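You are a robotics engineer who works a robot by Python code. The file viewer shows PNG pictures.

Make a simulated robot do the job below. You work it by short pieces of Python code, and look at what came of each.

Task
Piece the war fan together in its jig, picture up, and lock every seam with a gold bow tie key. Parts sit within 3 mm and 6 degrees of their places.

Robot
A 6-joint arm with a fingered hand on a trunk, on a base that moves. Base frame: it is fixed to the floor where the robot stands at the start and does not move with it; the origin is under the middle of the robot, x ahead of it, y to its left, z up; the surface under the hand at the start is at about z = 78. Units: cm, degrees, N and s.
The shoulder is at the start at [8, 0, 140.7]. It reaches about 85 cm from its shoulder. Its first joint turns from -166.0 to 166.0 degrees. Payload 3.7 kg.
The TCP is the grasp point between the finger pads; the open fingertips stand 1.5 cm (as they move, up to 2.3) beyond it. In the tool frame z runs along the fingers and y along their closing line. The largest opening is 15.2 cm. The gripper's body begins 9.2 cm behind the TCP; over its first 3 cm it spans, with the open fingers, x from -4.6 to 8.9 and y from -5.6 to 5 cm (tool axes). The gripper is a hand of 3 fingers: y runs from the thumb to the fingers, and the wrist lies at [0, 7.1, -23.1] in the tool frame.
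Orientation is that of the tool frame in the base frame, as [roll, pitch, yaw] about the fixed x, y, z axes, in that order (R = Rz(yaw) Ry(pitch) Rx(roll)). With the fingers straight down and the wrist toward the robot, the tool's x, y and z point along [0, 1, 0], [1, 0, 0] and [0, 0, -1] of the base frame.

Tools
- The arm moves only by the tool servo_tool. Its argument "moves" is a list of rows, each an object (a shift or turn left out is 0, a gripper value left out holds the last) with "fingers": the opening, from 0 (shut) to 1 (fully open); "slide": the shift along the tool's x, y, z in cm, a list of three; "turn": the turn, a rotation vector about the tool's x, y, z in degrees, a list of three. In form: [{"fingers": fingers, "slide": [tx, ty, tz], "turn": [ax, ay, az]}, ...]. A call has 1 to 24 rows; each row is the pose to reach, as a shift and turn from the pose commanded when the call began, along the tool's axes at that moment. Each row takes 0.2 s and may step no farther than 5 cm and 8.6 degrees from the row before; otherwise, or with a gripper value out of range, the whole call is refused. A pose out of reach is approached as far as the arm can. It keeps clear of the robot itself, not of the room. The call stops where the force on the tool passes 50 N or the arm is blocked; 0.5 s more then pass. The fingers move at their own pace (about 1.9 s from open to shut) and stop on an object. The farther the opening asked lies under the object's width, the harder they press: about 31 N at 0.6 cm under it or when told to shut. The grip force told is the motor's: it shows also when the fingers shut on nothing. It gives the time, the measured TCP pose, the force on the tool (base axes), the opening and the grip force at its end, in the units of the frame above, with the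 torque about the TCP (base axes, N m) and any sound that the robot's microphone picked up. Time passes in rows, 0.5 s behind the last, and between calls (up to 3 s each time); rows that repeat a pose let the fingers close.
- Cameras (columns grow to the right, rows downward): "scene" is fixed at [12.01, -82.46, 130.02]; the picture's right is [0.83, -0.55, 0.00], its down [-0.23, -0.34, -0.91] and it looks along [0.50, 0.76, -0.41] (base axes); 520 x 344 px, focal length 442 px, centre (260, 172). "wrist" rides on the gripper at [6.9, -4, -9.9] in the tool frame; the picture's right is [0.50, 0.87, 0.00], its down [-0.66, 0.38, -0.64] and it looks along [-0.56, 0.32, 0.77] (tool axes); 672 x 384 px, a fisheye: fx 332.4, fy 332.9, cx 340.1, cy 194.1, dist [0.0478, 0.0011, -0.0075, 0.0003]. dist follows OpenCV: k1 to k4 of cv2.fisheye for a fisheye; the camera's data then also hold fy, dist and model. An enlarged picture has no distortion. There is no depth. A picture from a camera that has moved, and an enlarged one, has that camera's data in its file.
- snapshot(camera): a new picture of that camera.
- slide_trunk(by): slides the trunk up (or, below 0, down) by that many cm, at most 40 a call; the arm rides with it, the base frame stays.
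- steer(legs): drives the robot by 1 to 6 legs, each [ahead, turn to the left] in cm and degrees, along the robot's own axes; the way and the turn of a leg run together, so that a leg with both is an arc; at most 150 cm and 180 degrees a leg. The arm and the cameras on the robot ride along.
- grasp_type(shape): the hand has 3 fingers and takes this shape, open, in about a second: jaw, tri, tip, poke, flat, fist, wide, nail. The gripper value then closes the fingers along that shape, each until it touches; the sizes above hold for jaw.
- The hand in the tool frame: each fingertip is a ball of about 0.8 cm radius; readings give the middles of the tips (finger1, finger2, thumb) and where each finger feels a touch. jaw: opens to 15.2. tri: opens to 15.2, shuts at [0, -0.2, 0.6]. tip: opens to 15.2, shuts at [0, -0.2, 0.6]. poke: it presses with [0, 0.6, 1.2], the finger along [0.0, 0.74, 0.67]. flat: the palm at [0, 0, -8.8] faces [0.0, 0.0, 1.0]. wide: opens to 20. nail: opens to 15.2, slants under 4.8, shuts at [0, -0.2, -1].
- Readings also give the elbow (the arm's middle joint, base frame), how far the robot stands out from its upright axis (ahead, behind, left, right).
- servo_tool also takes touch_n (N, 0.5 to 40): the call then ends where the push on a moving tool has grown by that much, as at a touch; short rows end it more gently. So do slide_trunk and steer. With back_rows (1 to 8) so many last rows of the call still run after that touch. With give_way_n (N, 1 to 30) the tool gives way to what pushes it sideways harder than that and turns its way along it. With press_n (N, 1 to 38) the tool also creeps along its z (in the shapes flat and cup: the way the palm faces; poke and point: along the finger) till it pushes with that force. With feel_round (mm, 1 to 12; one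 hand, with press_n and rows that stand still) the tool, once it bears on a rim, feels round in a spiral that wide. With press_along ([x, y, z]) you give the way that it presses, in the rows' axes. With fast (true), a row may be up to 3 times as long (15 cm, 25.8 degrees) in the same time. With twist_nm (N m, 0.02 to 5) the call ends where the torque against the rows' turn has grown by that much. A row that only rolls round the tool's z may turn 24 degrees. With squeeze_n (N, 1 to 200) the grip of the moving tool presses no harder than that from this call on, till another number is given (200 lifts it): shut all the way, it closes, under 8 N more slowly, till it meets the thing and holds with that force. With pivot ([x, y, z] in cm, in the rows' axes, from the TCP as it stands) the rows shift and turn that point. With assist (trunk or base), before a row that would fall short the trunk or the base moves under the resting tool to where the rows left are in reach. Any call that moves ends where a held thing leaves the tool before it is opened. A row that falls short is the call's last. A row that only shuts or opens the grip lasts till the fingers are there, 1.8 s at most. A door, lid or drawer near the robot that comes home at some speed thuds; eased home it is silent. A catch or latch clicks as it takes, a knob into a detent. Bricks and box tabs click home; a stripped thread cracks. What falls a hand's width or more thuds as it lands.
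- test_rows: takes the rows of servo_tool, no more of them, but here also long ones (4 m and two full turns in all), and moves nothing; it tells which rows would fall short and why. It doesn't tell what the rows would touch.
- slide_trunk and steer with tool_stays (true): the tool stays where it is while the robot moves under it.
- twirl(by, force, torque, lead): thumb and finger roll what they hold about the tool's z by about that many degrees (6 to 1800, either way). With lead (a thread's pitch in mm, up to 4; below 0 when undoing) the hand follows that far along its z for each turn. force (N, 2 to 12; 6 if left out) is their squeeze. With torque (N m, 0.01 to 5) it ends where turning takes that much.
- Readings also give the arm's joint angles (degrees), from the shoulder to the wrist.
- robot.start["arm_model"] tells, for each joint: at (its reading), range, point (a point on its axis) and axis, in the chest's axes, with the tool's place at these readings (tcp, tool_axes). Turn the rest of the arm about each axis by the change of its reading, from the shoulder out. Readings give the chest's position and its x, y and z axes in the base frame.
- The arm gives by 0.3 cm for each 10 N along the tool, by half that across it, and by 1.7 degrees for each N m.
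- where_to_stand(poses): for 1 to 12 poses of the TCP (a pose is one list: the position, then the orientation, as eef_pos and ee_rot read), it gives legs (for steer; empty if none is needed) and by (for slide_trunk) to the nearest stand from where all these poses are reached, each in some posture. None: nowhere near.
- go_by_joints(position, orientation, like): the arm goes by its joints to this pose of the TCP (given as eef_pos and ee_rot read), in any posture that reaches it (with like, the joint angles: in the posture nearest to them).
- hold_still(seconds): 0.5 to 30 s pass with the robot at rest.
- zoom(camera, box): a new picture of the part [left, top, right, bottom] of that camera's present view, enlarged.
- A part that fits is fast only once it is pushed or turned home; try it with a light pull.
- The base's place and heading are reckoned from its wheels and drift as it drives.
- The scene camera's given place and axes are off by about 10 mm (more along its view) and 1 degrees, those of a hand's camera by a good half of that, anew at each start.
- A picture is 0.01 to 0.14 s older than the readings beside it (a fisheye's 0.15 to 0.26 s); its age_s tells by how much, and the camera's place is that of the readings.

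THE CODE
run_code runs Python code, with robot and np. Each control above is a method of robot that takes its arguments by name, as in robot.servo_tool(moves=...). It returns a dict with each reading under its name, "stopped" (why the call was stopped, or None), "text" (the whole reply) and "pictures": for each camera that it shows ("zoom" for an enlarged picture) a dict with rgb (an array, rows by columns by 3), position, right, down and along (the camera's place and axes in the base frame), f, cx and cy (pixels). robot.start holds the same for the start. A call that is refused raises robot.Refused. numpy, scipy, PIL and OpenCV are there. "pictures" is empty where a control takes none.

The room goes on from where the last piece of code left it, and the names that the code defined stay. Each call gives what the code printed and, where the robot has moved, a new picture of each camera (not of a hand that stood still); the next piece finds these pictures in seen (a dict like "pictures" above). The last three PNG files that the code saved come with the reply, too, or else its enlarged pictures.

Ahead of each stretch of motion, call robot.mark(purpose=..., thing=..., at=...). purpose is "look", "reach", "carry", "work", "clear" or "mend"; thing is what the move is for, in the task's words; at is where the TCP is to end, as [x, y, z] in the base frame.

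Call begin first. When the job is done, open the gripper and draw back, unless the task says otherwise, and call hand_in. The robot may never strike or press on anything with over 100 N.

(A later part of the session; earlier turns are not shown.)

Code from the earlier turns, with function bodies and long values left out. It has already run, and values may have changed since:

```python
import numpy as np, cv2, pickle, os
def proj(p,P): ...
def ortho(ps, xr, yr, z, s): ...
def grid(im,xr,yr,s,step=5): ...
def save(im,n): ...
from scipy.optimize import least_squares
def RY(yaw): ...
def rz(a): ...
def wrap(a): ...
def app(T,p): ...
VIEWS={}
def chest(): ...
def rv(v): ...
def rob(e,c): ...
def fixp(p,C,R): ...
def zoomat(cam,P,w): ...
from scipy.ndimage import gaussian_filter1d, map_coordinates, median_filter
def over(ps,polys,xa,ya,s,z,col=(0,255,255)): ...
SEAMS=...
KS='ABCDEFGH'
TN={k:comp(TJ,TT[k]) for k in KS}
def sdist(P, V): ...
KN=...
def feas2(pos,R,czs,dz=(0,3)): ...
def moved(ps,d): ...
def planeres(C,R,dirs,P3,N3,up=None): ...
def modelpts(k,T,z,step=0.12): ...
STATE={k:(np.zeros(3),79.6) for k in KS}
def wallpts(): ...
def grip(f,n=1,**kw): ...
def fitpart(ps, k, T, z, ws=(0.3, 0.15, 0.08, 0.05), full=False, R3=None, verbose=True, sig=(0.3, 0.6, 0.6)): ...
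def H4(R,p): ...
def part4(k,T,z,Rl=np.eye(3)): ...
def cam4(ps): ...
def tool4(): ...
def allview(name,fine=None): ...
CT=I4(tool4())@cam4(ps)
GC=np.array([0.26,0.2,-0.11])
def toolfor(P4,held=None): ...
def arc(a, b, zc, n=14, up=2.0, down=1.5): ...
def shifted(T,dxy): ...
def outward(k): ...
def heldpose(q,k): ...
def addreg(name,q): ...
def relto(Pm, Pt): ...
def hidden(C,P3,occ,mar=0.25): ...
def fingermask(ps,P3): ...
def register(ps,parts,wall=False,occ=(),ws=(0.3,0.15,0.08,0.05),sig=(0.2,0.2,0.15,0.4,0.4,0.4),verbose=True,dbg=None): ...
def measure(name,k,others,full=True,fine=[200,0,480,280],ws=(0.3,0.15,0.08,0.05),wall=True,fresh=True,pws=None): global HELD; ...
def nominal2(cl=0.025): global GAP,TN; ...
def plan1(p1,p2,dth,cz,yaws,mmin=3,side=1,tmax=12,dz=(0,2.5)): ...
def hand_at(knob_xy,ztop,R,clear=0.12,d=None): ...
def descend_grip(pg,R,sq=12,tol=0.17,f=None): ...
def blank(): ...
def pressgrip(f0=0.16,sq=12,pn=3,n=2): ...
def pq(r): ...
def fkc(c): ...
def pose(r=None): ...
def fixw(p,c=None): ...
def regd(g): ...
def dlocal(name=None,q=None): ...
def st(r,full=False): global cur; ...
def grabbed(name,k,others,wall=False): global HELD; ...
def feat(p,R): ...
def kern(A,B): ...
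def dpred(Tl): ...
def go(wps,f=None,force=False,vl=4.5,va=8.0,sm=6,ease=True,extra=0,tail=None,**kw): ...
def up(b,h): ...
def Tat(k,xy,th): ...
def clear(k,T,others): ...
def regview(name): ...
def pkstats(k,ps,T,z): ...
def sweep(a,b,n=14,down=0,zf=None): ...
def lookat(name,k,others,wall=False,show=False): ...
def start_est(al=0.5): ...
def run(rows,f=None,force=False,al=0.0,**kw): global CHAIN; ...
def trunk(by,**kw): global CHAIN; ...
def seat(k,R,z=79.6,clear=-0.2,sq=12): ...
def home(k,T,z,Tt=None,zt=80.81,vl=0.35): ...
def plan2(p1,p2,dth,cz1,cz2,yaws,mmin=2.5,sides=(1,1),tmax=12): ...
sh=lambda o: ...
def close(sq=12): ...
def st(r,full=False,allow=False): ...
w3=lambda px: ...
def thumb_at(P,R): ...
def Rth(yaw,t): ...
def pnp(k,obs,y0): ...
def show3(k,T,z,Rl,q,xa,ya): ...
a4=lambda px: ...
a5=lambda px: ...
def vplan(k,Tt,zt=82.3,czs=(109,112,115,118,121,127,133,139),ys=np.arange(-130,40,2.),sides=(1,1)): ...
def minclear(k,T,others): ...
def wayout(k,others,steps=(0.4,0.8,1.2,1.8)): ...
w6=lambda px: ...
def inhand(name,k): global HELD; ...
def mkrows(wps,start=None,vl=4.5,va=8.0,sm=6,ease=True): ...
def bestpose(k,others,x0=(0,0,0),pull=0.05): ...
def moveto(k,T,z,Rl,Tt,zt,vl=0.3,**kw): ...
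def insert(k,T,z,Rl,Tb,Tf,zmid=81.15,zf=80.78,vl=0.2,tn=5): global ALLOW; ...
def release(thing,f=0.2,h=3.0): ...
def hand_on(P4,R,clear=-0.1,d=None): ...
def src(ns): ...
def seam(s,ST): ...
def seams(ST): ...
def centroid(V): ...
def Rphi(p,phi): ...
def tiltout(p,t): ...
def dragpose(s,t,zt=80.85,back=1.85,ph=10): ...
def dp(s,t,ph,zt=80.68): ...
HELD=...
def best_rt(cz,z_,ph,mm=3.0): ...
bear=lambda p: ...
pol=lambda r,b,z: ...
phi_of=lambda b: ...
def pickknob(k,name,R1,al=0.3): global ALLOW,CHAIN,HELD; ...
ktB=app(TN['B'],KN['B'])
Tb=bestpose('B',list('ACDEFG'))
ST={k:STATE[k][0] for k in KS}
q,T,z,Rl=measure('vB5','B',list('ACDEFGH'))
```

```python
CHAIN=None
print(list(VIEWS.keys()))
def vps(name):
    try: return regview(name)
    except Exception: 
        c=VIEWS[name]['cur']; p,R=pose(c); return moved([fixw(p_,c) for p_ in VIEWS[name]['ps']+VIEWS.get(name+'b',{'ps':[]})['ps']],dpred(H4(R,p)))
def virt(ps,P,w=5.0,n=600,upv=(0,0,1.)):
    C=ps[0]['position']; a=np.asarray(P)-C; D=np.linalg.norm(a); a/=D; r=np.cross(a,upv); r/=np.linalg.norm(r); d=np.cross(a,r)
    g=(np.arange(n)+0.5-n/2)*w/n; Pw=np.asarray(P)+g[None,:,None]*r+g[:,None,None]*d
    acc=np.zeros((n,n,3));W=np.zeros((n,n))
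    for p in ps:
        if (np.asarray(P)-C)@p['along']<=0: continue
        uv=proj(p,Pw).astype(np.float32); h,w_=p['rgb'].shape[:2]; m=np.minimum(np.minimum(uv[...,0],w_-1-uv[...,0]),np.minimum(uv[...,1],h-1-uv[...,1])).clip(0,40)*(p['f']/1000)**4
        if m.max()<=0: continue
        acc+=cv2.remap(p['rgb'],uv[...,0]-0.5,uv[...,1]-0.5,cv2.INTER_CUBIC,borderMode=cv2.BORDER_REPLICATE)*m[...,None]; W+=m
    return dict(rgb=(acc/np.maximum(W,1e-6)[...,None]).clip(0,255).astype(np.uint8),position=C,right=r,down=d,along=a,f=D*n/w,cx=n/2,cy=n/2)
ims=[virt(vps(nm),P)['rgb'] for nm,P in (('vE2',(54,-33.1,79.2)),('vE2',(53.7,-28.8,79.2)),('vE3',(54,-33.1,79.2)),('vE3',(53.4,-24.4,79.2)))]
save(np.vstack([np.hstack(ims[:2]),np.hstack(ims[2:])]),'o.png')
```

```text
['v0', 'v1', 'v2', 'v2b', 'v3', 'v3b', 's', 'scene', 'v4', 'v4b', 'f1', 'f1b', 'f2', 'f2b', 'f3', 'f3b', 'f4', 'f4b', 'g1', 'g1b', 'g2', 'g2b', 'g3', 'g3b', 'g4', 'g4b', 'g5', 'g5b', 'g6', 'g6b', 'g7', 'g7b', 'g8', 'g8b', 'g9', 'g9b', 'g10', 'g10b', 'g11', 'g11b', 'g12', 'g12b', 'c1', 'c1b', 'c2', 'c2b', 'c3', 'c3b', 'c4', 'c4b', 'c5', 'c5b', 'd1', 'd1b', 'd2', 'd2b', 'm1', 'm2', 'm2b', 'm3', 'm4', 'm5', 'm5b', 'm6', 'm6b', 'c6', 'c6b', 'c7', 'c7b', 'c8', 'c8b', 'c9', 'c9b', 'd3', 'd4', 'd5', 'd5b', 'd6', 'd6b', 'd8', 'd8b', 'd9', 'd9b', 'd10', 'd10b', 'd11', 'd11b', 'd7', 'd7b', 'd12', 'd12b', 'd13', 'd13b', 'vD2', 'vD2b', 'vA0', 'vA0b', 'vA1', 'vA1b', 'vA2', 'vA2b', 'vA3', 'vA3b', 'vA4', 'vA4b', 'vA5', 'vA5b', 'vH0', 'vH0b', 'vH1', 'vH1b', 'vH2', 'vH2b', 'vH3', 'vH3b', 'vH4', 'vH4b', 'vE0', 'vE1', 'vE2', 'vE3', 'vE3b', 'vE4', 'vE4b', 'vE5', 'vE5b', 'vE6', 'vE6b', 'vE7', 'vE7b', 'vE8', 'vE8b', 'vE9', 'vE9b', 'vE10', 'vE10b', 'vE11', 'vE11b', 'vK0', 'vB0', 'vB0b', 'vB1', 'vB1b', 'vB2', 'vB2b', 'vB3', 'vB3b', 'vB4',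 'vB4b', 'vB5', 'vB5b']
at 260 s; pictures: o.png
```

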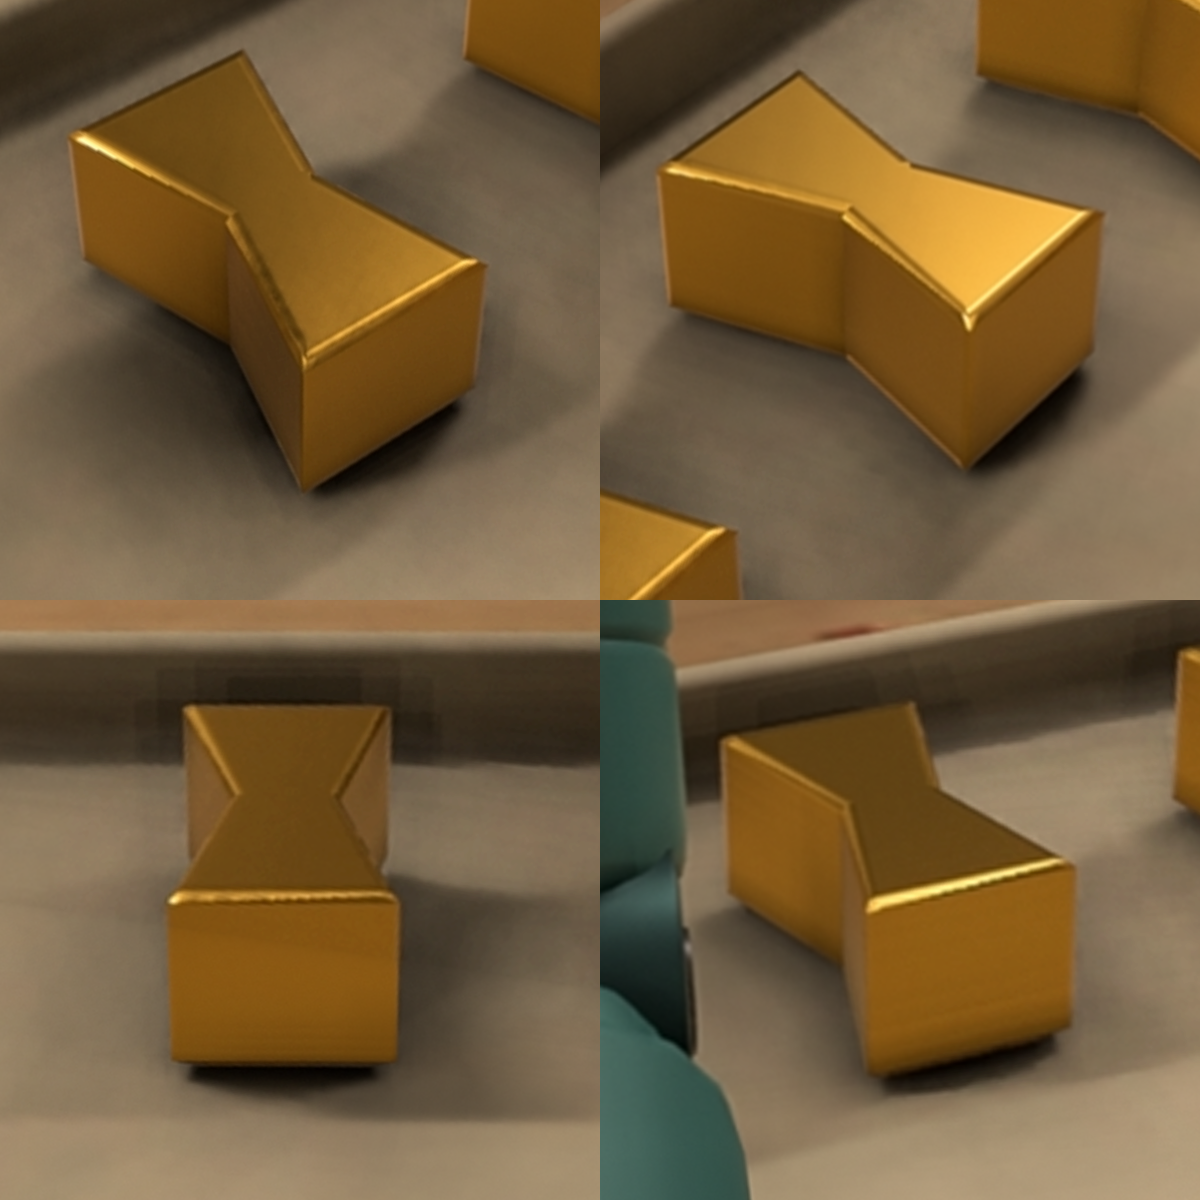

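```python
va=virt(vps('vE2'),(54,-33.1,79.2)); vb=virt(vps('vE3'),(54,-33.1,79.2)); print(va['position'],vb['position'])
# corners: (sx,sy,level) ; sx=+1 is the +x end
oa=[((-1,-1,1),(70,138)),((-1,1,1),(244,52)),((0,1,1),(312,176)),((1,1,1),(488,264)),((1,-1,1),(304,366)),((0,-1,1),(230,218)),((-1,-1,0),(85,260)),((0,-1,0),(230,345)),((1,-1,0),(305,491)),((1,1,0),(475,388))]
ob=[((-1,-1,1),(184,108)),((-1,1,1),(391,108)),((1,1,1),(400,301)),((1,-1,1),(168,303)),((1,-1,0),(172,461)),((1,1,0),(397,461))]
def kp(c,y,o): return o+rz(y[2])@np.array([c[0]*y[3]/2,c[1]*(y[4] if c[0] else y[5])/2,0])+np.r_[y[:2],y[6] if c[2] else y[7]]
def f(y): return np.concatenate([proj(va,kp(c,y,0))-uv for c,uv in oa]+[proj(vb,kp(c,y,y[8:11]))-uv for c,uv in ob]+[y[8:11]/0.1])
s_=least_squares(f,[54,-33.1,3,3.2,1.8,0.9,80.05,78.6,0,0,0]); print(s_.x.round(3),np.abs(s_.fun).max())
zk=zoomat('scene',np.array([54,-33.1,79.2]),40); zk2=zoomat('scene',np.array([55.1,-41.2,79.2]),40)
save(np.vstack([cv2.resize(z_['rgb'],None,fx=2,fy=2,interpolation=cv2.INTER_CUBIC) for z_ in (zk,zk2)]),'o.png')
```

```text
[ 62.89638299 -39.04093398  91.14435161] [ 73.81892067 -31.72524697  91.63705012]
[ 53.61  -33.115   3.788   3.202   1.805   0.854  80.089  78.566   0.091
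  -0.125  -0.097] 4.483214405439185
at 260 s; pictures: o.png
```

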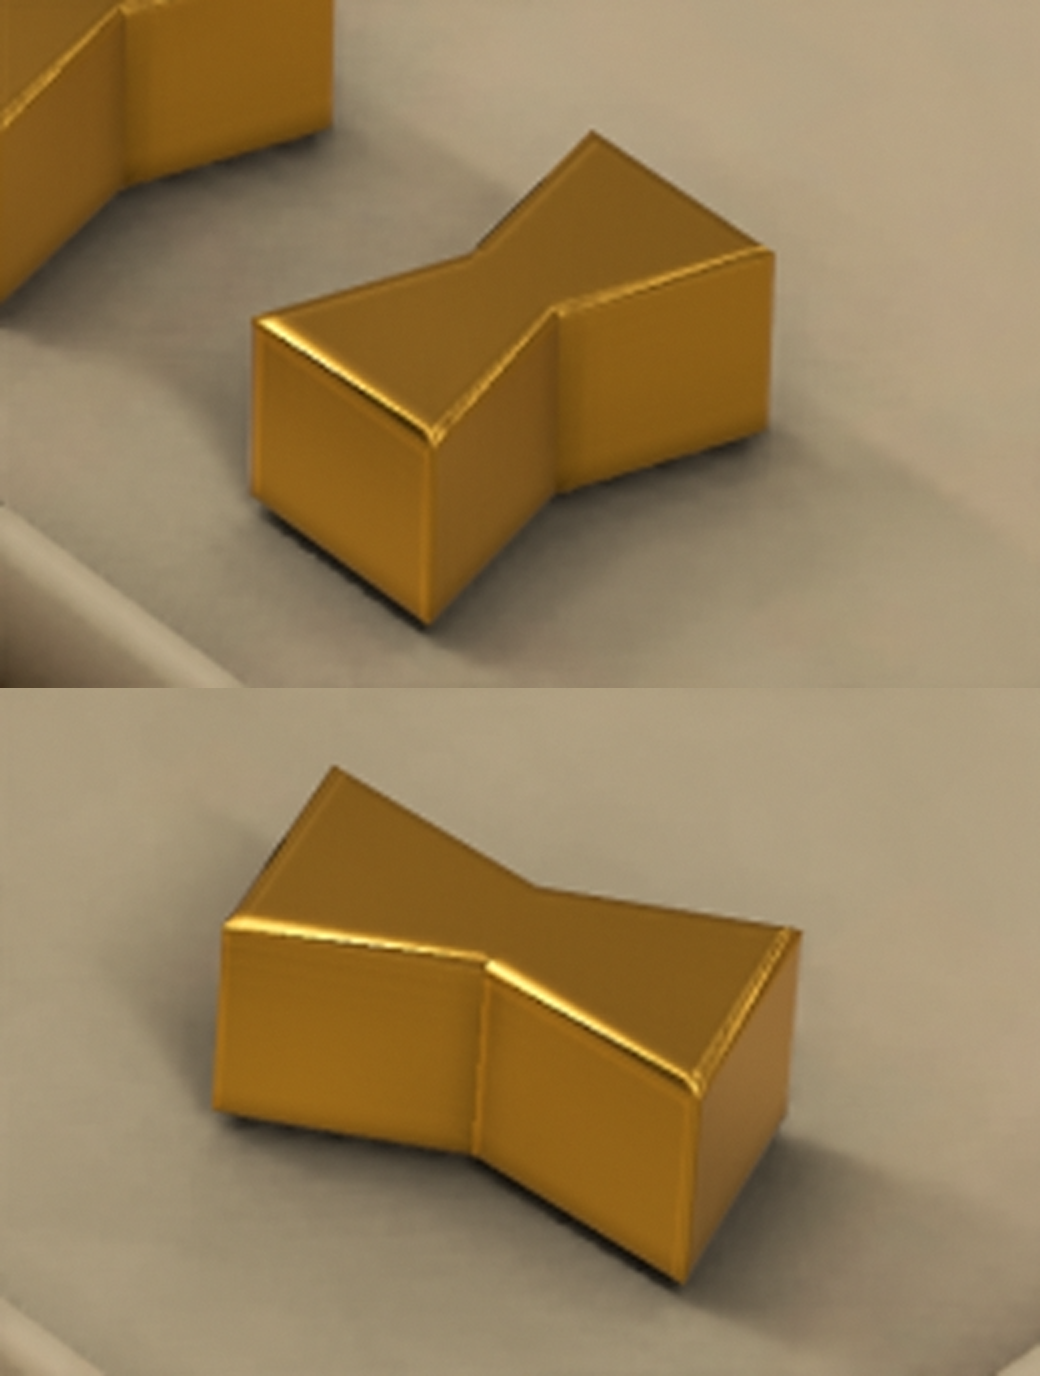

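```python
ps=allview('vB6',[200,0,480,280]); q,d=register(moved(ps,dpred(tool4())),list('ACDEFGH'),wall=True); addreg('vB6',q)
T,z,Rl=fitpart(q,'B',*STATE['B']); STATE['B']=(T,80.8); seams({k:STATE[k][0] for k in KS})
def toolviews(name): return [fixp(p,CT[:3,3]-GC,CT[:3,:3]) for p in VIEWS[name]['ps']+VIEWS.get(name+'b',{'ps':[]})['ps']]
def planepic(ps,O,e1,e2,r1,r2,s=60):
    a=np.arange(r1[0],r1[1],1/s); b=np.arange(r2[0],r2[1],1/s); Pw=np.asarray(O,float)+a[None,:,None]*np.asarray(e1,float)+b[:,None,None]*np.asarray(e2,float)
    acc=np.zeros(Pw.shape);W=np.zeros(Pw.shape[:2])
    for p in ps:
        uv=proj(p,Pw).astype(np.float32); h,w_=p['rgb'].shape[:2]; m=np.minimum(np.minimum(uv[...,0],w_-1-uv[...,0]),np.minimum(uv[...,1],h-1-uv[...,1])).clip(0,40)*(((Pw-p['position'])@p['along'])>0)
        if m.max()<=0: continue
        acc+=cv2.remap(p['rgb'],uv[...,0]-0.5,uv[...,1]-0.5,cv2.INTER_CUBIC,borderMode=cv2.BORDER_REPLICATE)*m[...,None]; W+=m
    im=(acc/np.maximum(W,1e-6)[...,None]).clip(0,255).astype(np.uint8)
    for i in np.arange(np.ceil(r1[0]),r1[1]):
        cv2.putText(im,'%g'%i,(int((i-r1[0])*s)-5,12),0,0.45,(0,255,255),1)
        for j in np.arange(np.ceil(r2[0]),r2[1]): cv2.drawMarker(im,(int((i-r1[0])*s),int((j-r2[0])*s)),(0,255,255),0,6,1)
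    for j in np.arange(np.ceil(r2[0]),r2[1]): cv2.putText(im,'%g'%j,(2,int((j-r2[0])*s)+4),0,0.45,(0,255,255),1)
    return im
im1=planepic(toolviews('vB0'),(0.7,0,0),(0,1,0),(0,0,1),(-8,1),(-7,1)); im2=planepic(toolviews('vE6'),(0.7,0,0),(0,1,0),(0,0,1),(-8,1),(-7,1))
save(np.hstack([im1,im2]),'o.png')
zk=zoomat('scene',pose()[0]+[0,0,3],70); save(cv2.resize(zk['rgb'],None,fx=2,fy=2,interpolation=cv2.INTER_CUBIC),'e.png')
```

```text
reg [ 0.002  0.     0.009  0.008 -0.019  0.027] n [104, 175, 94, 86, 136, 2, 5, 0, 303] med 0.007
part B knob [61.273 34.286] turn 50.02 z 80.800 lean [0. 0.] d [ 0.04 -0.04  0.02] n 244 med 0.008
BC [66.1  34.55] ang 2.5 gap 0.03 lat -0.14 da -0.00
BD [63.74 30.08] ang -57.3 gap 0.03 lat 0.02 da 0.16
BA [58.59 30.23] ang -122.7 gap 0.06 lat 0.05 da -0.25
BE [55.86 34.44] ang 179.0 gap 0.28 lat 0.06 da -0.13
BF [58.71 38.55] ang 119.6 gap 0.27 lat -0.05 da -0.27
BG [63.72 38.75] ang 58.0 gap 0.12 lat -0.21 da 0.17
CG [69.49 39.4 ] ang 118.5 gap 0.13 lat -0.08 da -0.05
CD [69.8  29.82] ang -118.2 gap 0.18 lat -0.04 da -0.23
DA [61.17 26.07] ang 178.1 gap 0.08 lat 0.02 da -0.10
AE [51.93 29.55] ang 122.1 gap 0.21 lat -0.12 da -0.08
EF [52.   39.57] ang 55.9 gap 0.16 lat -0.02 da 0.06
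FG [61.29 43.57] ang 2.4 gap 0.06 lat 0.01 da 0.08
EH [45.42 33.56] ang -176.7 gap 0.08 lat -0.05 da 0.12
at 260 s; pictures: o.png, e.png
```

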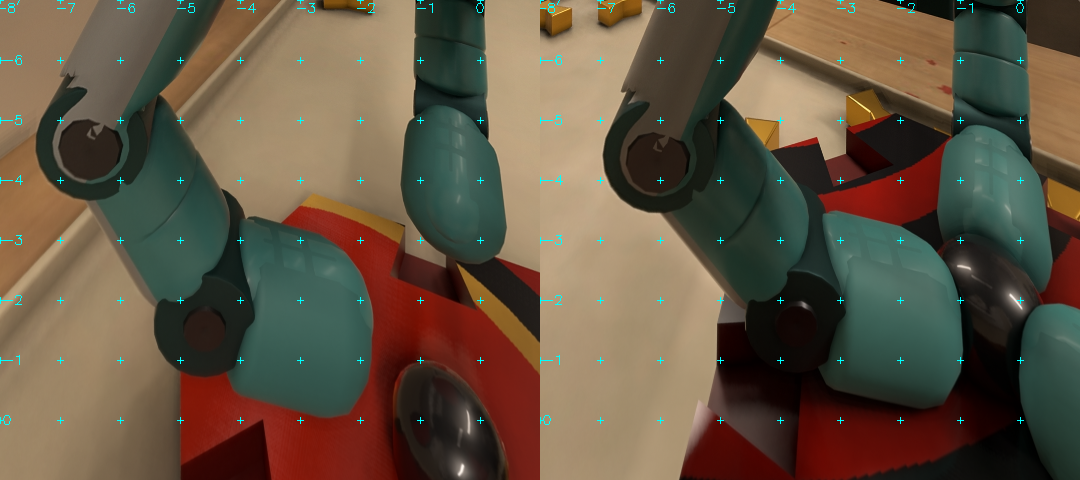

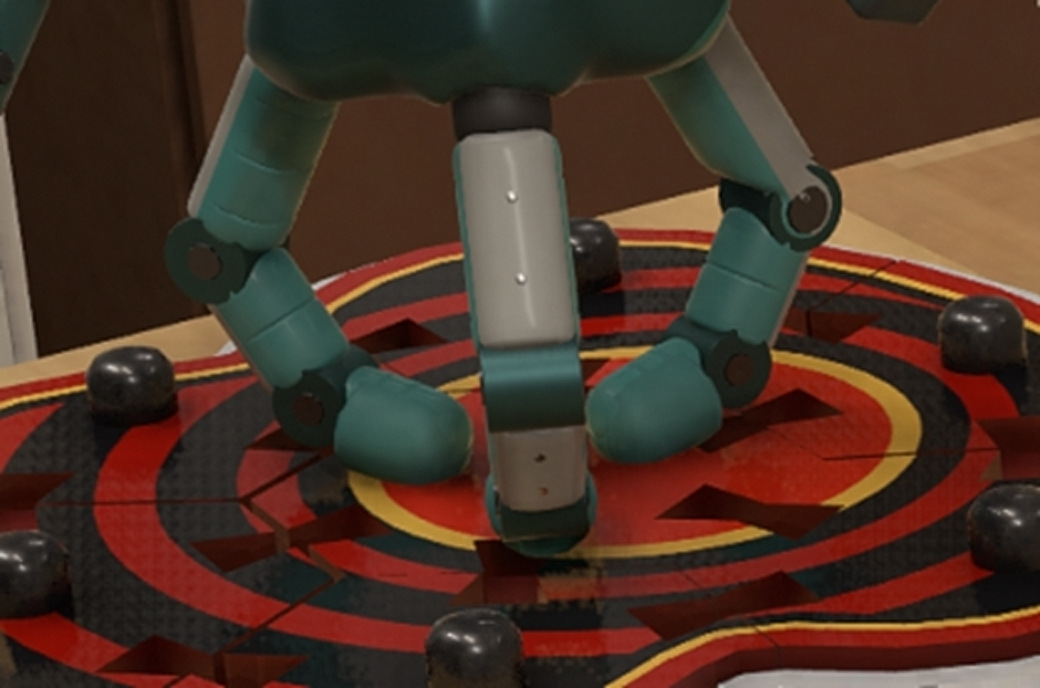

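```python
from scipy.ndimage import map_coordinates
KD=dict(L=3.2,W=1.8,w=0.87,h=1.53); KCH=0.17; KZ0=78.4+KCH
def kverts(D=None):
    D=D or KD; L,W,w=D['L']/2,D['W']/2,D['w']/2
    o=np.array([[-L,-W],[0,-w],[L,-W],[L,W],[0,w],[-L,W]]); return np.vstack([np.c_[o,np.zeros(6)],np.c_[o,np.full(6,D['h'])]])
KE=[(i,(i+1)%6) for i in range(6)]+[(6+i,6+(i+1)%6) for i in range(6)]+[(i,i+6) for i in (0,2,3,5)]
def K4(x_,y_,a,z_=None): return H4(rz(a),np.array([x_,y_,KZ0 if z_ is None else z_]))
def tf4(M,V): return V@M[:3,:3].T+M[:3,3]
def kmask(v,M,m=None):
    uv=proj(v,tf4(M,kverts())); m=np.zeros(v['rgb'].shape[:2],np.uint8) if m is None else m
    for idx in ([0,1,4,5],[1,2,3,4]):
        pts=uv[idx+[i+6 for i in idx]]; cv2.fillConvexPoly(m,cv2.convexHull(((pts-0.5)*16).round().astype(np.int32)),1,cv2.LINE_8,4)
    return m
def isgold(c):
    R_,G_,B_=c[...,0]+1.,c[...,1]+0.,c[...,2]+0.; return (R_>35)&(G_/R_>0.5)&(G_/R_<0.95)&(B_/R_<0.36+0.25*np.clip((R_-200)/50,0,1))
def isteal(c): return (c[...,1]>c[...,0]*1.12+2)&(c[...,2]>c[...,0]*0.95)
def ksil(v,M,w,zmin=None,hide=None):
    V=kverts(); m=kmask(v,M); sc=v['f']/np.linalg.norm(M[:3,3]-v['position']); n=m.shape[0]; out=[]
    for e,(i,j) in enumerate(KE):
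        s=np.linspace(0.08,0.92,14); P=tf4(M,V[i]+(V[j]-V[i])*s[:,None]); uv=proj(v,P); t=uv[-1]-uv[0]; t/=np.linalg.norm(t); nn=np.array([t[1],-t[0]])
        at=lambda u,mm=m:mm[u[:,1].astype(int).clip(0,n-1),u[:,0].astype(int).clip(0,n-1)]
        a,b=at(uv+nn*3),at(uv-nn*3); sg=np.where((a==0)&(b==1),1,np.where((a==1)&(b==0),-1,0))
        for k in np.where(sg!=0)[0]:
            if at(uv[k:k+1]+nn*sg[k]*(w*sc+3))[0]==0 and (zmin is None or P[k,2]>zmin) and (hide is None or at(uv[k:k+1],hide)[0]==0): out.append((e,s[k],*uv[k],*(nn*sg[k])))
    A=np.array(out); o=np.arange(-w*sc-8,w*sc+8.01,0.5); U=A[:,None,2:4]+A[:,None,4:6]*o[None,:,None]; tt=A[:,[5,4]]*[1,-1]
    c=sum(np.stack([map_coordinates(v['rgb'][...,ch].astype(float),[(U[...,1]+tt[:,1:]*dt)-0.5,(U[...,0]+tt[:,:1]*dt)-0.5],order=1,mode='nearest') for ch in range(3)],-1) for dt in (-3,0,3))/3
    cs=np.sqrt(c)*16; g=np.linalg.norm(gaussian_filter1d(cs,3,axis=1,order=1),axis=2); gold=isgold(c); teal=isteal(c); k=12
    good=np.zeros_like(gold); good[:,k:-k]=gold[:,:-2*k]&~gold[:,2*k:]&~teal[:,2*k:]
    sco=np.where(good,g*np.exp(-0.5*(o/(w*sc))**2),0); j=sco.argmax(1); r=np.arange(len(j)); jj=j.clip(1,len(o)-2)
    ok=(sco[r,j]>0.6)&(g[r,jj]>=g[r,jj-1])&(g[r,jj]>=g[r,jj+1])
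    return A[ok,0].astype(int),A[ok,1],U[r,j][ok],sc
def kres(v,M,e,U,D=None):
    uv=proj(v,tf4(M,kverts(D))); E=np.array(KE); a,b=uv[E[e,0]],uv[E[e,1]]; t=(b-a)/np.linalg.norm(b-a,axis=1)[:,None]; d=U-a
    return d[:,0]*t[:,1]-d[:,1]*t[:,0]
def kmove(M,d):
    c=M[:3,:3]@[0,0,1.2]+M[:3,3]; R=rv(d[3:]); return H4(R@M[:3,:3],R@(M[:3,3]-c)+c+d[:3])
def kdesc(M): 
    return '%s ang %.1f lean %s'%(M[:3,3].round(2),np.degrees(np.arctan2(M[1,0],M[0,0])),np.degrees(M[:2,2]).round(1))
def fitkey(ps,M,ws=(0.4,0.25,0.12,0.07),sig=(0.5,0.5,1e-3,1e-3,1e-3,10),verbose=True,zmin=None,others=(),W=5.5):
    v=virt(ps,M[:3,3]+[0,0,0.7],W,int(W*110)); sg=np.array(sig); d=np.zeros(6); hide=None
    for Mo in others:
        if np.linalg.norm(Mo[:3,3]-v['position'])<np.linalg.norm(M[:3,3]-v['position']) and (Mo[:3,3]-v['position'])@v['along']>4: hide=kmask(v,Mo,hide)
    if hide is not None: hide=cv2.dilate(hide,np.ones((25,25),np.uint8))
    for w in ws:
        e,s,U,sc=ksil(v,kmove(M,d),w,zmin,hide)
        if len(e)<6: print('few edges',len(e)); break
        S_=least_squares(lambda u:np.r_[0.5*rob(kres(v,kmove(M,u*sg),e,U)/sc,w/3),u],d/sg); d=S_.x*sg
    M2=kmove(M,d); med=np.median(np.abs(kres(v,M2,e,U)/sc)) if len(e) else 9
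    if verbose: print('key',kdesc(M2),'d',d.round(2),'n',len(e),'med %.3f'%med)
    im=v['rgb'].copy(); uv=proj(v,tf4(M2,kverts()))
    for i,j in KE: cv2.line(im,tuple(((uv[i]-0.5)*16).round().astype(int).tolist()),tuple(((uv[j]-0.5)*16).round().astype(int).tolist()),(0,255,255),1,cv2.LINE_AA,4)
    for u_ in U: cv2.circle(im,tuple(u_.astype(int).tolist()),2,(255,0,255),-1)
    return M2,dict(v=v,e=e,U=U,sc=sc,im=im,med=med,n=len(e))
KEY={1:K4(82.7,7.9,2),2:K4(83,3.2,0),3:K4(61,11.7,-45),4:K4(55.5,9.7,-88),5:K4(51.3,6,2),6:K4(49,9.7,-40),7:K4(57,-12.5,-30),8:K4(51.5,-16.3,-55),9:K4(53,-20,3),10:K4(53.4,-24.4,3),11:K4(53.6,-28.8,3),12:K4(53.6,-33.1,3),13:K4(55.1,-41.2,-67)}
use={1:'vK0',2:'vK0',3:'vD2',4:'vD2',5:'vH0',6:'vH0',7:'vE0',8:'vH0',9:'vE0',10:'vE0',11:'vE0',12:'vE2',13:'vE0'}
ims=[]
for k,nm in use.items():
    print(k,end=' '); KEY[k],I=fitkey(vps(nm),KEY[k],ws=(0.7,0.5,0.3,0.15,0.08),others=[KEY[j] for j in KEY if j!=k],W=6); ims.append(cv2.resize(I['im'],(330,330),interpolation=cv2.INTER_AREA))
ims+=[ims[0]*0]*3; save(np.vstack([np.hstack(ims[i:i+4]) for i in range(0,16,4)]),'o.png')
```

```text
1 key [82.49  7.98 78.57] ang -5.7 lean [ 0. -0.] d [-0.21  0.08 -0.    0.    0.   -7.74] n 49 med 0.006
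2 key [82.78  3.49 78.57] ang -13.6 lean [-0. -0.] d [ -0.22   0.29  -0.     0.    -0.   -13.55] n 56 med 0.008
3 key [61.19 11.9  78.57] ang -36.4 lean [-0. -0.] d [ 0.19  0.2  -0.    0.   -0.    8.63] n 76 med 0.003
4 key [55.77  9.97 78.57] ang -94.3 lean [-0. -0.] d [ 0.27  0.27 -0.    0.   -0.   -6.3 ] n 80 med 0.005
5 key [51.67  6.38 78.57] ang 3.9 lean [-0.  0.] d [ 0.37  0.38 -0.   -0.   -0.    1.93] n 48 med 0.006
6 key [49.79  9.52 78.57] ang -40.7 lean [-0. -0.] d [ 0.79 -0.18 -0.    0.   -0.   -0.69] n 37 med 0.003
7 key [ 57.42 -12.34  78.57] ang -25.8 lean [ 0. -0.] d [0.42 0.16 0.   0.   0.   4.19] n 80 med 0.005
8 key [ 51.92 -16.21  78.57] ang -55.4 lean [-0. -0.] d [ 0.42  0.09 -0.    0.   -0.   -0.37] n 33 med 0.003
9 key [ 52.96 -19.86  78.57] ang 6.2 lean [-0.  0.] d [-0.04  0.14 -0.   -0.   -0.    3.25] n 52 med 0.009
10 key [ 53.22 -24.26  78.57] ang 4.4 lean [-0. -0.] d [-0.18  0.14 -0.    0.   -0.    1.38] n 61 med 0.006
11 key [ 53.49 -28.71  78.57] ang 2.0 lean [ 0. -0.] d [-0.11  0.09 -0.    0.    0.   -0.96] n 88 med 0.012
12 key [ 53.64 -33.14  78.57] ang 2.8 lean [ 0. -0.] d [ 0.04 -0.04  0.    0.    0.   -0.2 ] n 97 med 0.006
13 key [ 54.96 -40.96  78.57] ang -66.5 lean [-0. -0.] d [-0.14  0.24 -0.    0.   -0.    0.47] n 78 med 0.004
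at 260 s; pictures: o.png
```

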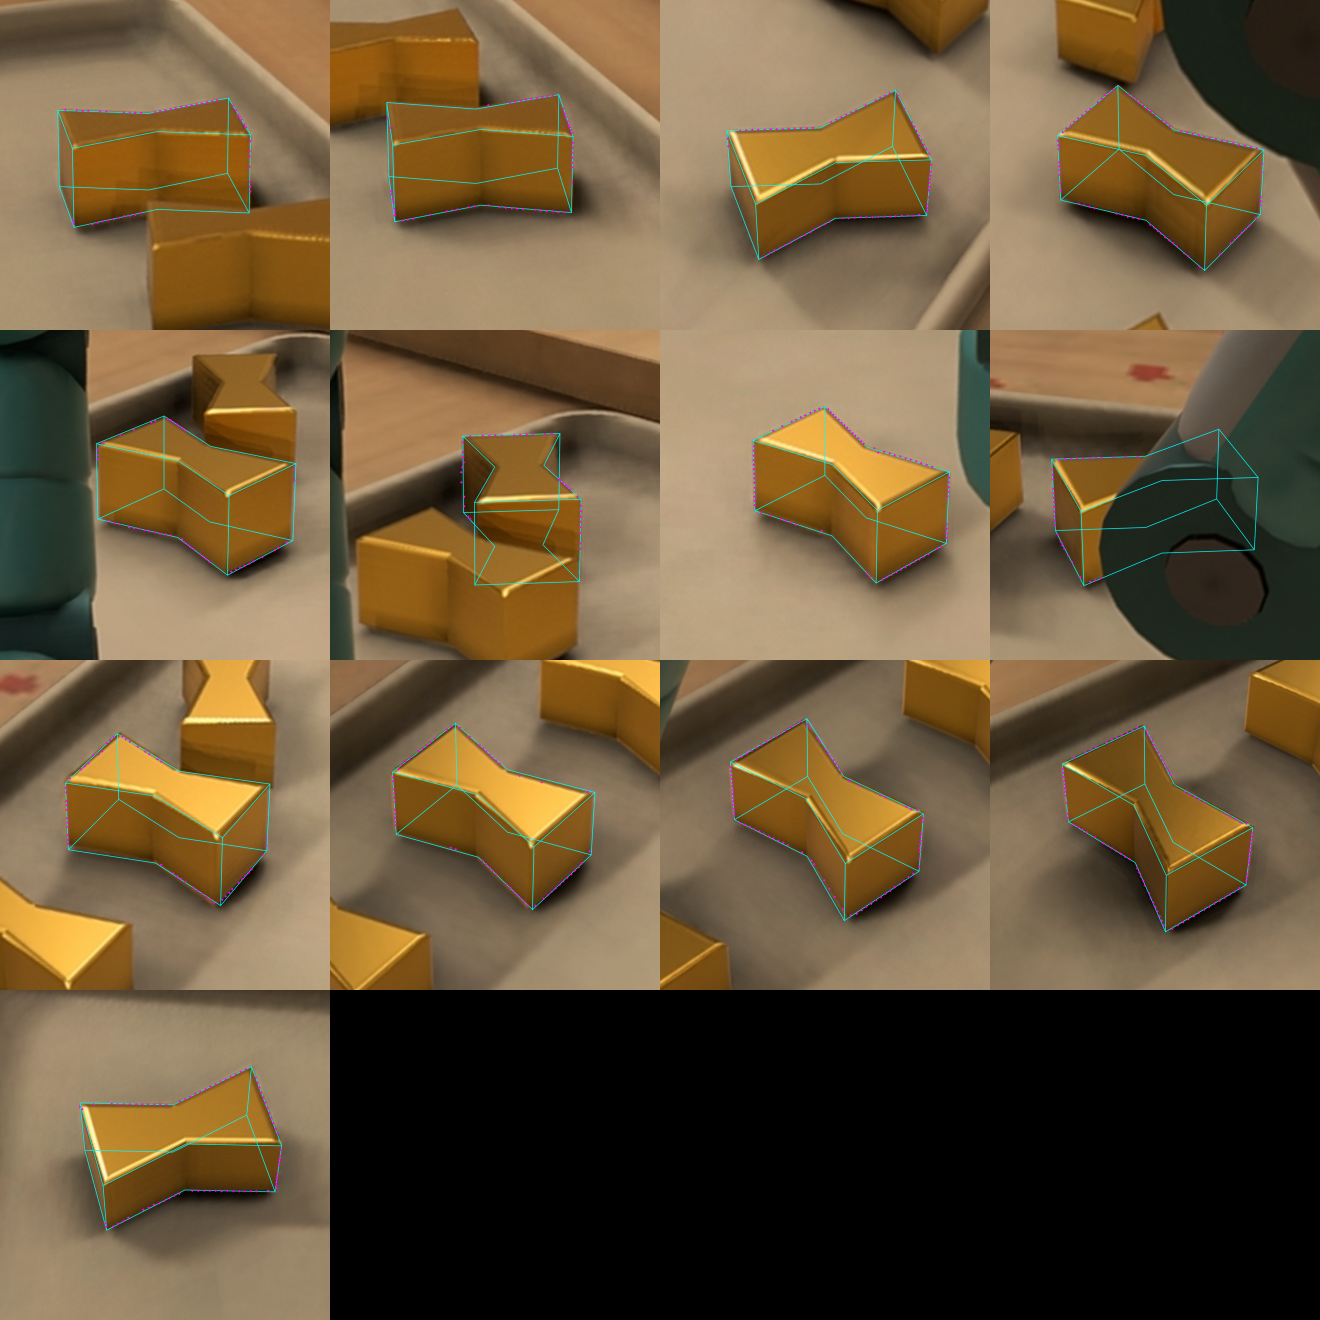

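```python
obs=[]
for k,nm in ((12,'vE2'),(11,'vE2'),(10,'vE2'),(12,'vE3'),(10,'vE3'),(12,'vE4'),(3,'vA0'),(3,'vA1'),(3,'vD2'),(4,'vD2'),(7,'vH1'),(3,'vA4'),(3,'vA3')):
    try:
        print(k,nm,end=' '); M,I=fitkey(vps(nm),KEY[k],ws=(0.5,0.3,0.15,0.08),others=[KEY[j] for j in KEY if j!=k],sig=(0.5,0.5,0.1,1e-3,1e-3,10))
        if I['n']>55: obs.append((M,I))
    except Exception as e: print('fail',e)
def f(y):
    D=dict(zip('LWwh',y[:4])); out=[]
    for i,(M,I) in enumerate(obs):
        d=y[4+4*i:8+4*i]; out+=[0.5*rob(kres(I['v'],kmove(M,np.r_[d[:3],0,0,d[3]]),I['e'],I['U'],D)/I['sc'],0.02),[d[2]/0.1]]
    return np.concatenate(out)
s_=least_squares(f,np.r_[3.2,1.8,0.87,1.53,np.zeros(4*len(obs))]); print(s_.x[:4].round(3),s_.x[6::4].round(2))
KD=dict(zip('LWwh',s_.x[:4]))
for k,nm in ((5,'vH1'),(6,'vA4'),(6,'vA3'),(5,'vA3'),(8,'vE6'),(8,'vE5'),(8,'vH1'),(7,'vH0')):
    try: print(k,nm,end=' '); M,I=fitkey(vps(nm),KEY[k],ws=(0.5,0.3,0.15,0.08),others=[KEY[j] for j in KEY if j!=k])
    except Exception as e: print('fail',e)
blank()
```

```text
12 vE2 key [ 53.65 -33.15  78.59] ang 2.7 lean [ 0. -0.] d [ 0.01 -0.01  0.02  0.    0.   -0.12] n 98 med 0.007
11 vE2 key [ 53.36 -28.67  78.58] ang 4.0 lean [ 0. -0.] d [-0.13  0.04  0.01  0.    0.    1.94] n 92 med 0.010
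10 vE2 key [ 53.11 -24.27  78.61] ang 2.9 lean [ 0. -0.] d [-0.11 -0.02  0.04 -0.    0.   -1.45] n 96 med 0.008
12 vE3 key [ 53.92 -33.23  78.59] ang 3.8 lean [0. 0.] d [ 0.29 -0.09  0.02 -0.    0.    1.03] n 66 med 0.007
10 vE3 key [ 53.31 -24.44  78.58] ang 3.1 lean [ 0. -0.] d [ 0.09 -0.18  0.01  0.    0.   -1.25] n 70 med 0.009
12 vE4 key [ 54.05 -33.22  78.57] ang 3.6 lean [ 0. -0.] d [ 0.41 -0.08 -0.    0.    0.    0.83] n 70 med 0.013
3 vA0 key [61.21 11.85 78.57] ang -36.2 lean [ 0. -0.] d [ 0.03 -0.05 -0.    0.    0.    0.17] n 101 med 0.004
3 vA1 key [61.27 11.84 78.56] ang -36.0 lean [ 0. -0.] d [ 0.09 -0.06 -0.01  0.    0.    0.38] n 86 med 0.007
3 vD2 key [61.16 11.89 78.54] ang -36.3 lean [-0. -0.] d [-0.02 -0.01 -0.03 -0.   -0.    0.03] n 83 med 0.004
4 vD2 key [55.74  9.95 78.54] ang -94.4 lean [-0. -0.] d [-0.03 -0.02 -0.03  0.   -0.   -0.1 ] n 80 med 0.005
7 vH1 key [ 57.44 -12.41  78.57] ang -25.8 lean [ 0. -0.] d [ 0.03 -0.08 -0.   -0.   -0.    0.05] n 13 med 0.002
3 vA4 key [61.15 11.97 78.57] ang -36.3 lean [ 0. -0.] d [-0.03  0.07 -0.    0.    0.    0.06] n 80 med 0.006
3 vA3 key [61.16 11.93 78.57] ang -36.6 lean [ 0. -0.] d [-0.02  0.03 -0.    0.    0.   -0.19] n 85 med 0.003
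[3.209 1.781 0.871 1.54 ] [ 0.01 -0.   -0.    0.05  0.    0.04  0.01  0.02 -0.02 -0.03 -0.01 -0.01]
5 vH1 key [51.57  6.29 78.57] ang 3.8 lean [-0. -0.] d [-0.11 -0.09 -0.    0.   -0.   -0.16] n 71 med 0.004
6 vA4 key [49.35  9.94 78.57] ang -39.5 lean [ 0. -0.] d [-0.44  0.43 -0.    0.    0.    1.17] n 61 med 0.009
6 vA3 key [49.34  9.89 78.57] ang -39.0 lean [-0. -0.] d [-0.45  0.37 -0.    0.    0.    1.71] n 54 med 0.006
5 vA3 key [51.37  6.72 78.57] ang 2.7 lean [-0.  0.] d [-0.3   0.33 -0.    0.   -0.   -1.21] n 36 med 0.004
8 vE6 key [ 51.85 -16.42  78.57] ang -55.2 lean [-0. -0.] d [-0.07 -0.21  0.    0.    0.    0.15] n 39 med 0.005
8 vE5 key [ 52.12 -16.61  78.57] ang -54.7 lean [-0.  0.] d [ 0.2  -0.4  -0.   -0.   -0.    0.69] n 70 med 0.003
8 vH1 key [ 51.95 -16.31  78.57] ang -56.3 lean [ 0. -0.] d [ 0.03 -0.1  -0.    0.    0.   -0.93] n 69 med 0.008
7 vH0 key [ 57.48 -12.32  78.57] ang -25.9 lean [ 0. -0.] d [ 0.06  0.01 -0.   -0.    0.   -0.04] n 29 med 0.004
at 260 s; pictures: o.png
```

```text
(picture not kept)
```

```python
KEY.update({5:K4(51.55,6.35,3.8),6:K4(49.4,9.9,-39.5),8:K4(51.95,-16.3,-55.5),12:K4(53.75,-33.15,3.3),11:K4(53.5,-28.7,3.5),10:K4(53.2,-24.3,3.3),9:K4(52.95,-19.9,4)})
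FA={'f2':150.,'f1':30.,'th':-90.}; S_OFF=0.9
kang=lambda M:np.degrees(np.arctan2(M[1,0],M[0,0])); uv_=lambda a:np.array([np.cos(np.radians(a)),np.sin(np.radians(a))])
def slots(): 
    ST={k:STATE[k][0] for k in KS}; return {s[0]+s[2]:seam(s,ST) for s in SEAMS}
SL=slots(); kout=lambda M:tf4(M,kverts()[:6])[::-1,:2]
def fclear(ax,e,obst,rho=2.2):
    P=np.array([ax+rho*uv_(e+a) for a in (0,120,240)]); return min(min([sdist(P,o).min() for o in obst[0]]+[9]),min([np.linalg.norm(P-c,axis=1).min()-0.9 for c in obst[1]]+[9]))-0.95
CZ=np.arange(106,140,1.)
def options(c,A,ztcp,obst):
    out=[]
    for fn,al in FA.items():
        for e in (A,A+180):
            yaw=wrap(e+al); ax=c+S_OFF*uv_(e); m,s_=feas2(np.r_[ax,ztcp],RY(yaw),CZ,(0,2.5)); ok=m>1.5
            if ok.any(): out.append(dict(fn=fn,e=wrap(e),yaw=yaw,phi=wrap(yaw+90-bear(ax)),cz=(int(CZ[ok].min()),int(CZ[ok].max())),cl=fclear(ax,e,obst)))
    return out
fmt=lambda o:'%s y%.0f p%.0f %d-%d c%.1f'%(o['fn'],o['yaw'],o['phi'],*o['cz'],o['cl'])
KO={k:options(M[:2,3],kang(M),80.4,([kout(KEY[j]) for j in KEY if j!=k],[])) for k,M in KEY.items()}
SO={s:options(v_[0],v_[1],82.2,([kout(K4(*SL[j][0],SL[j][1])) for j in SL if j!=s],[app(STATE[k][0],KN[k]) for k in KS])) for s,v_ in SL.items()}
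for D_ in (KO,SO):
    for k,o in D_.items(): print(k,' | '.join(fmt(o_) for o_ in sorted(o,key=lambda o:o['phi'])))
im1=grid(ortho(vps('vA4'),(44,66),(0,22),79.2,30),(44,66),(0,22),30,2); im2=grid(ortho(vps('vE5'),(44,66),(-46,-10),79.2,30),(44,66),(-46,-10),30,2)
save(np.hstack([im1,im2]),'o.png')
```

```text
1 
2 
3 f1 y174 p-112 131-136 c2.0 | th y-126 p-50 120-139 c2.3 | f2 y-66 p8 131-139 c2.0 | f1 y-6 p70 118-139 c2.3
4 th y176 p-107 135-139 c1.5 | f2 y-124 p-49 123-139 c1.7 | f1 y-64 p13 125-139 c1.5 | th y-4 p71 122-139 c1.7
5 f1 y-146 p-66 125-139 c0.2 | f2 y-26 p54 125-139 c0.2 | f1 y34 p114 139-139 c-0.1
6 th y-130 p-54 125-139 c0.0 | f1 y-10 p66 125-139 c0.0
7 f2 y124 p-130 136-136 c3.3 | f1 y-176 p-70 122-139 c3.4 | th y-116 p-10 126-139 c3.3 | f2 y-56 p50 123-139 c3.4 | f1 y4 p110 133-139 c3.3
8 f1 y154 p-93 131-139 c0.8 | th y-146 p-31 124-139 c-0.6 | f2 y-86 p27 125-139 c0.8 | f1 y-26 p89 129-139 c-0.6
9 f2 y154 p-89 128-139 c-0.8 | f1 y-146 p-28 124-139 c-0.6 | th y-86 p31 123-139 c-0.8 | f2 y-26 p92 130-139 c-0.6
10 f2 y153 p-85 124-139 c1.0 | f1 y-147 p-24 123-139 c1.0 | th y-87 p35 122-139 c1.0 | f2 y-27 p96 129-139 c1.0
11 f2 y154 p-81 120-139 c1.0 | f1 y-146 p-19 122-139 c1.0 | th y-86 p39 120-139 c1.0 | f2 y-26 p101 128-137 c1.0
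12 f2 y153 p-77 115-135 c1.0 | f1 y-147 p-16 120-139 c1.0 | th y-87 p43 118-139 c1.0 | f2 y-27 p104 126-132 c1.0
13 f1 y143 p-81 108-125 c3.3 | th y-157 p-21 112-134 c5.2 | f2 y-97 p39 113-135 c3.3 | f1 y-37 p99 108-110 c5.2
BC th y-87 p-31 106-125 c0.5 | f2 y-27 p28 106-129 c-0.1
BD th y-147 p-88 110-122 c1.2 | f2 y-87 p-30 111-136 c-0.1 | f1 y-27 p32 111-135 c1.2 | th y33 p90 110-121 c-0.1
BA f2 y-153 p-98 121-128 c-0.1 | f1 y-93 p-37 116-139 c0.6 | th y-33 p22 116-139 c-0.1 | f2 y27 p83 118-135 c0.6
BE f1 y-151 p-102 124-129 c0.5 | th y-91 p-40 114-139 c0.5 | f2 y-31 p18 117-139 c0.5 | f1 y29 p80 114-132 c0.5
BF f2 y-90 p-42 107-132 c0.2 | f1 y-30 p19 111-135 c0.0 | th y30 p78 106-122 c0.2
BG f1 y-92 p-40 106-126 c0.2 | th y-32 p19 106-125 c1.4
CG 
CD f1 y-88 p-26 106-128 c0.9 | th y-28 p33 106-122 c0.3
DA f1 y-152 p-92 121-133 c0.6 | th y-92 p-31 115-139 c1.0 | f2 y-32 p28 117-139 c0.6 | f1 y28 p89 118-130 c1.0
AE th y-148 p-95 129-139 c0.7 | f2 y-88 p-37 120-139 c0.5 | f1 y-28 p25 121-139 c0.7 | th y32 p83 124-139 c0.5
EF f1 y-94 p-51 114-139 c0.6 | th y-34 p9 125-139 c0.6 | f2 y26 p69 111-136 c0.6
FG th y-88 p-40 106-115 c0.7 | f2 y-28 p19 106-125 c0.3
EH f1 y-147 p-105 134-139 c1.8 | th y-87 p-43 121-139 c0.2 | f2 y-27 p15 123-139 c1.8 | f1 y33 p77 123-139 c0.2
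at 260 s; pictures: o.png
```

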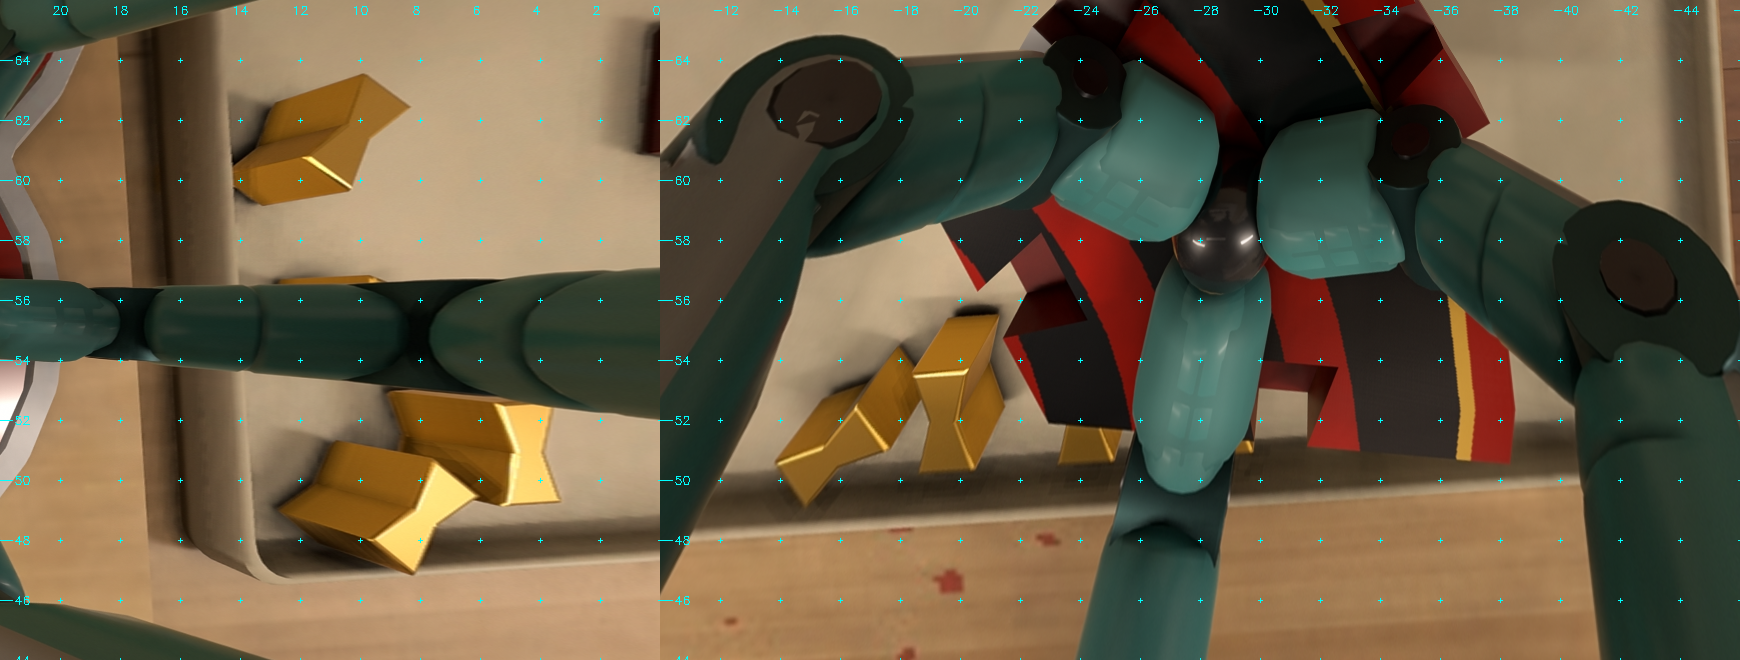

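```python
p,R=pose(); robot.mark(purpose='clear',thing='centre hexagon',at=(p+[0,0,19]).round(1).tolist())
trunk(131.5-chest()[2]); print(cur['fingertips'],cur.get('touch'))
ps=moved(allview('vO1',[130,0,560,280]),dpred(tool4())); q,d=register(ps,list('ABCDEFGH'),wall=True); addreg('vO1',q)
for k in KS: fitpart(q,k,*STATE[k],ws=(0.15,0.08,0.05))
save(over(q,[],(32,78),(17,52),26,80.8),'o.png')
```

```text
t 262.5 pos [61.09 34.06 99.54] rot [179.4  -0.5 -81.9] F [0.1, -0.4, 0.1] w 3.01 gf 0.0 cz 131.34 
[[2.0, 1.23, -1.04], [-1.95, 1.23, -1.05], [-0.02, -2.38, -0.94]] None
reg [-0.132  0.03  -0.033  0.033  0.032  0.03 ] n [193, 205, 75, 37, 176, 180, 129, 9, 0, 356] med 0.008
part A knob [55.722 25.508] turn 129.88 z 80.800 lean [0. 0.] d [-0.02  0.   -0.26] n 270 med 0.006
part B knob [61.265 34.288] turn 50.03 z 80.800 lean [0. 0.] d [-0.01  0.    0.  ] n 329 med 0.007
part C knob [71.529 34.735] turn 1.48 z 80.800 lean [ 0. -0.] d [0.   0.02 0.21] n 159 med 0.006
part D knob [66.858 24.791] turn 20.19 z 80.800 lean [0. 0.] d [-0.02  0.01  0.04] n 102 med 0.006
part E knob [50.424 34.504] turn -120.05 z 80.800 lean [0. 0.] d [ 0.02 -0.01  0.02] n 275 med 0.008
part F knob [56.076 42.95 ] turn 80.25 z 80.800 lean [0. 0.] d [0.02 0.   0.08] n 277 med 0.005
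part G knob [66.897 44.455] turn 160.10 z 80.800 lean [0. 0.] d [0.03 0.01 0.1 ] n 342 med 0.007
part H knob [38.624 33.14 ] turn 100.04 z 80.800 lean [-0. -0.] d [-0.01 -0.02  0.11] n 27 med 0.002
at 263 s; pictures: scene, wrist, o.png
```

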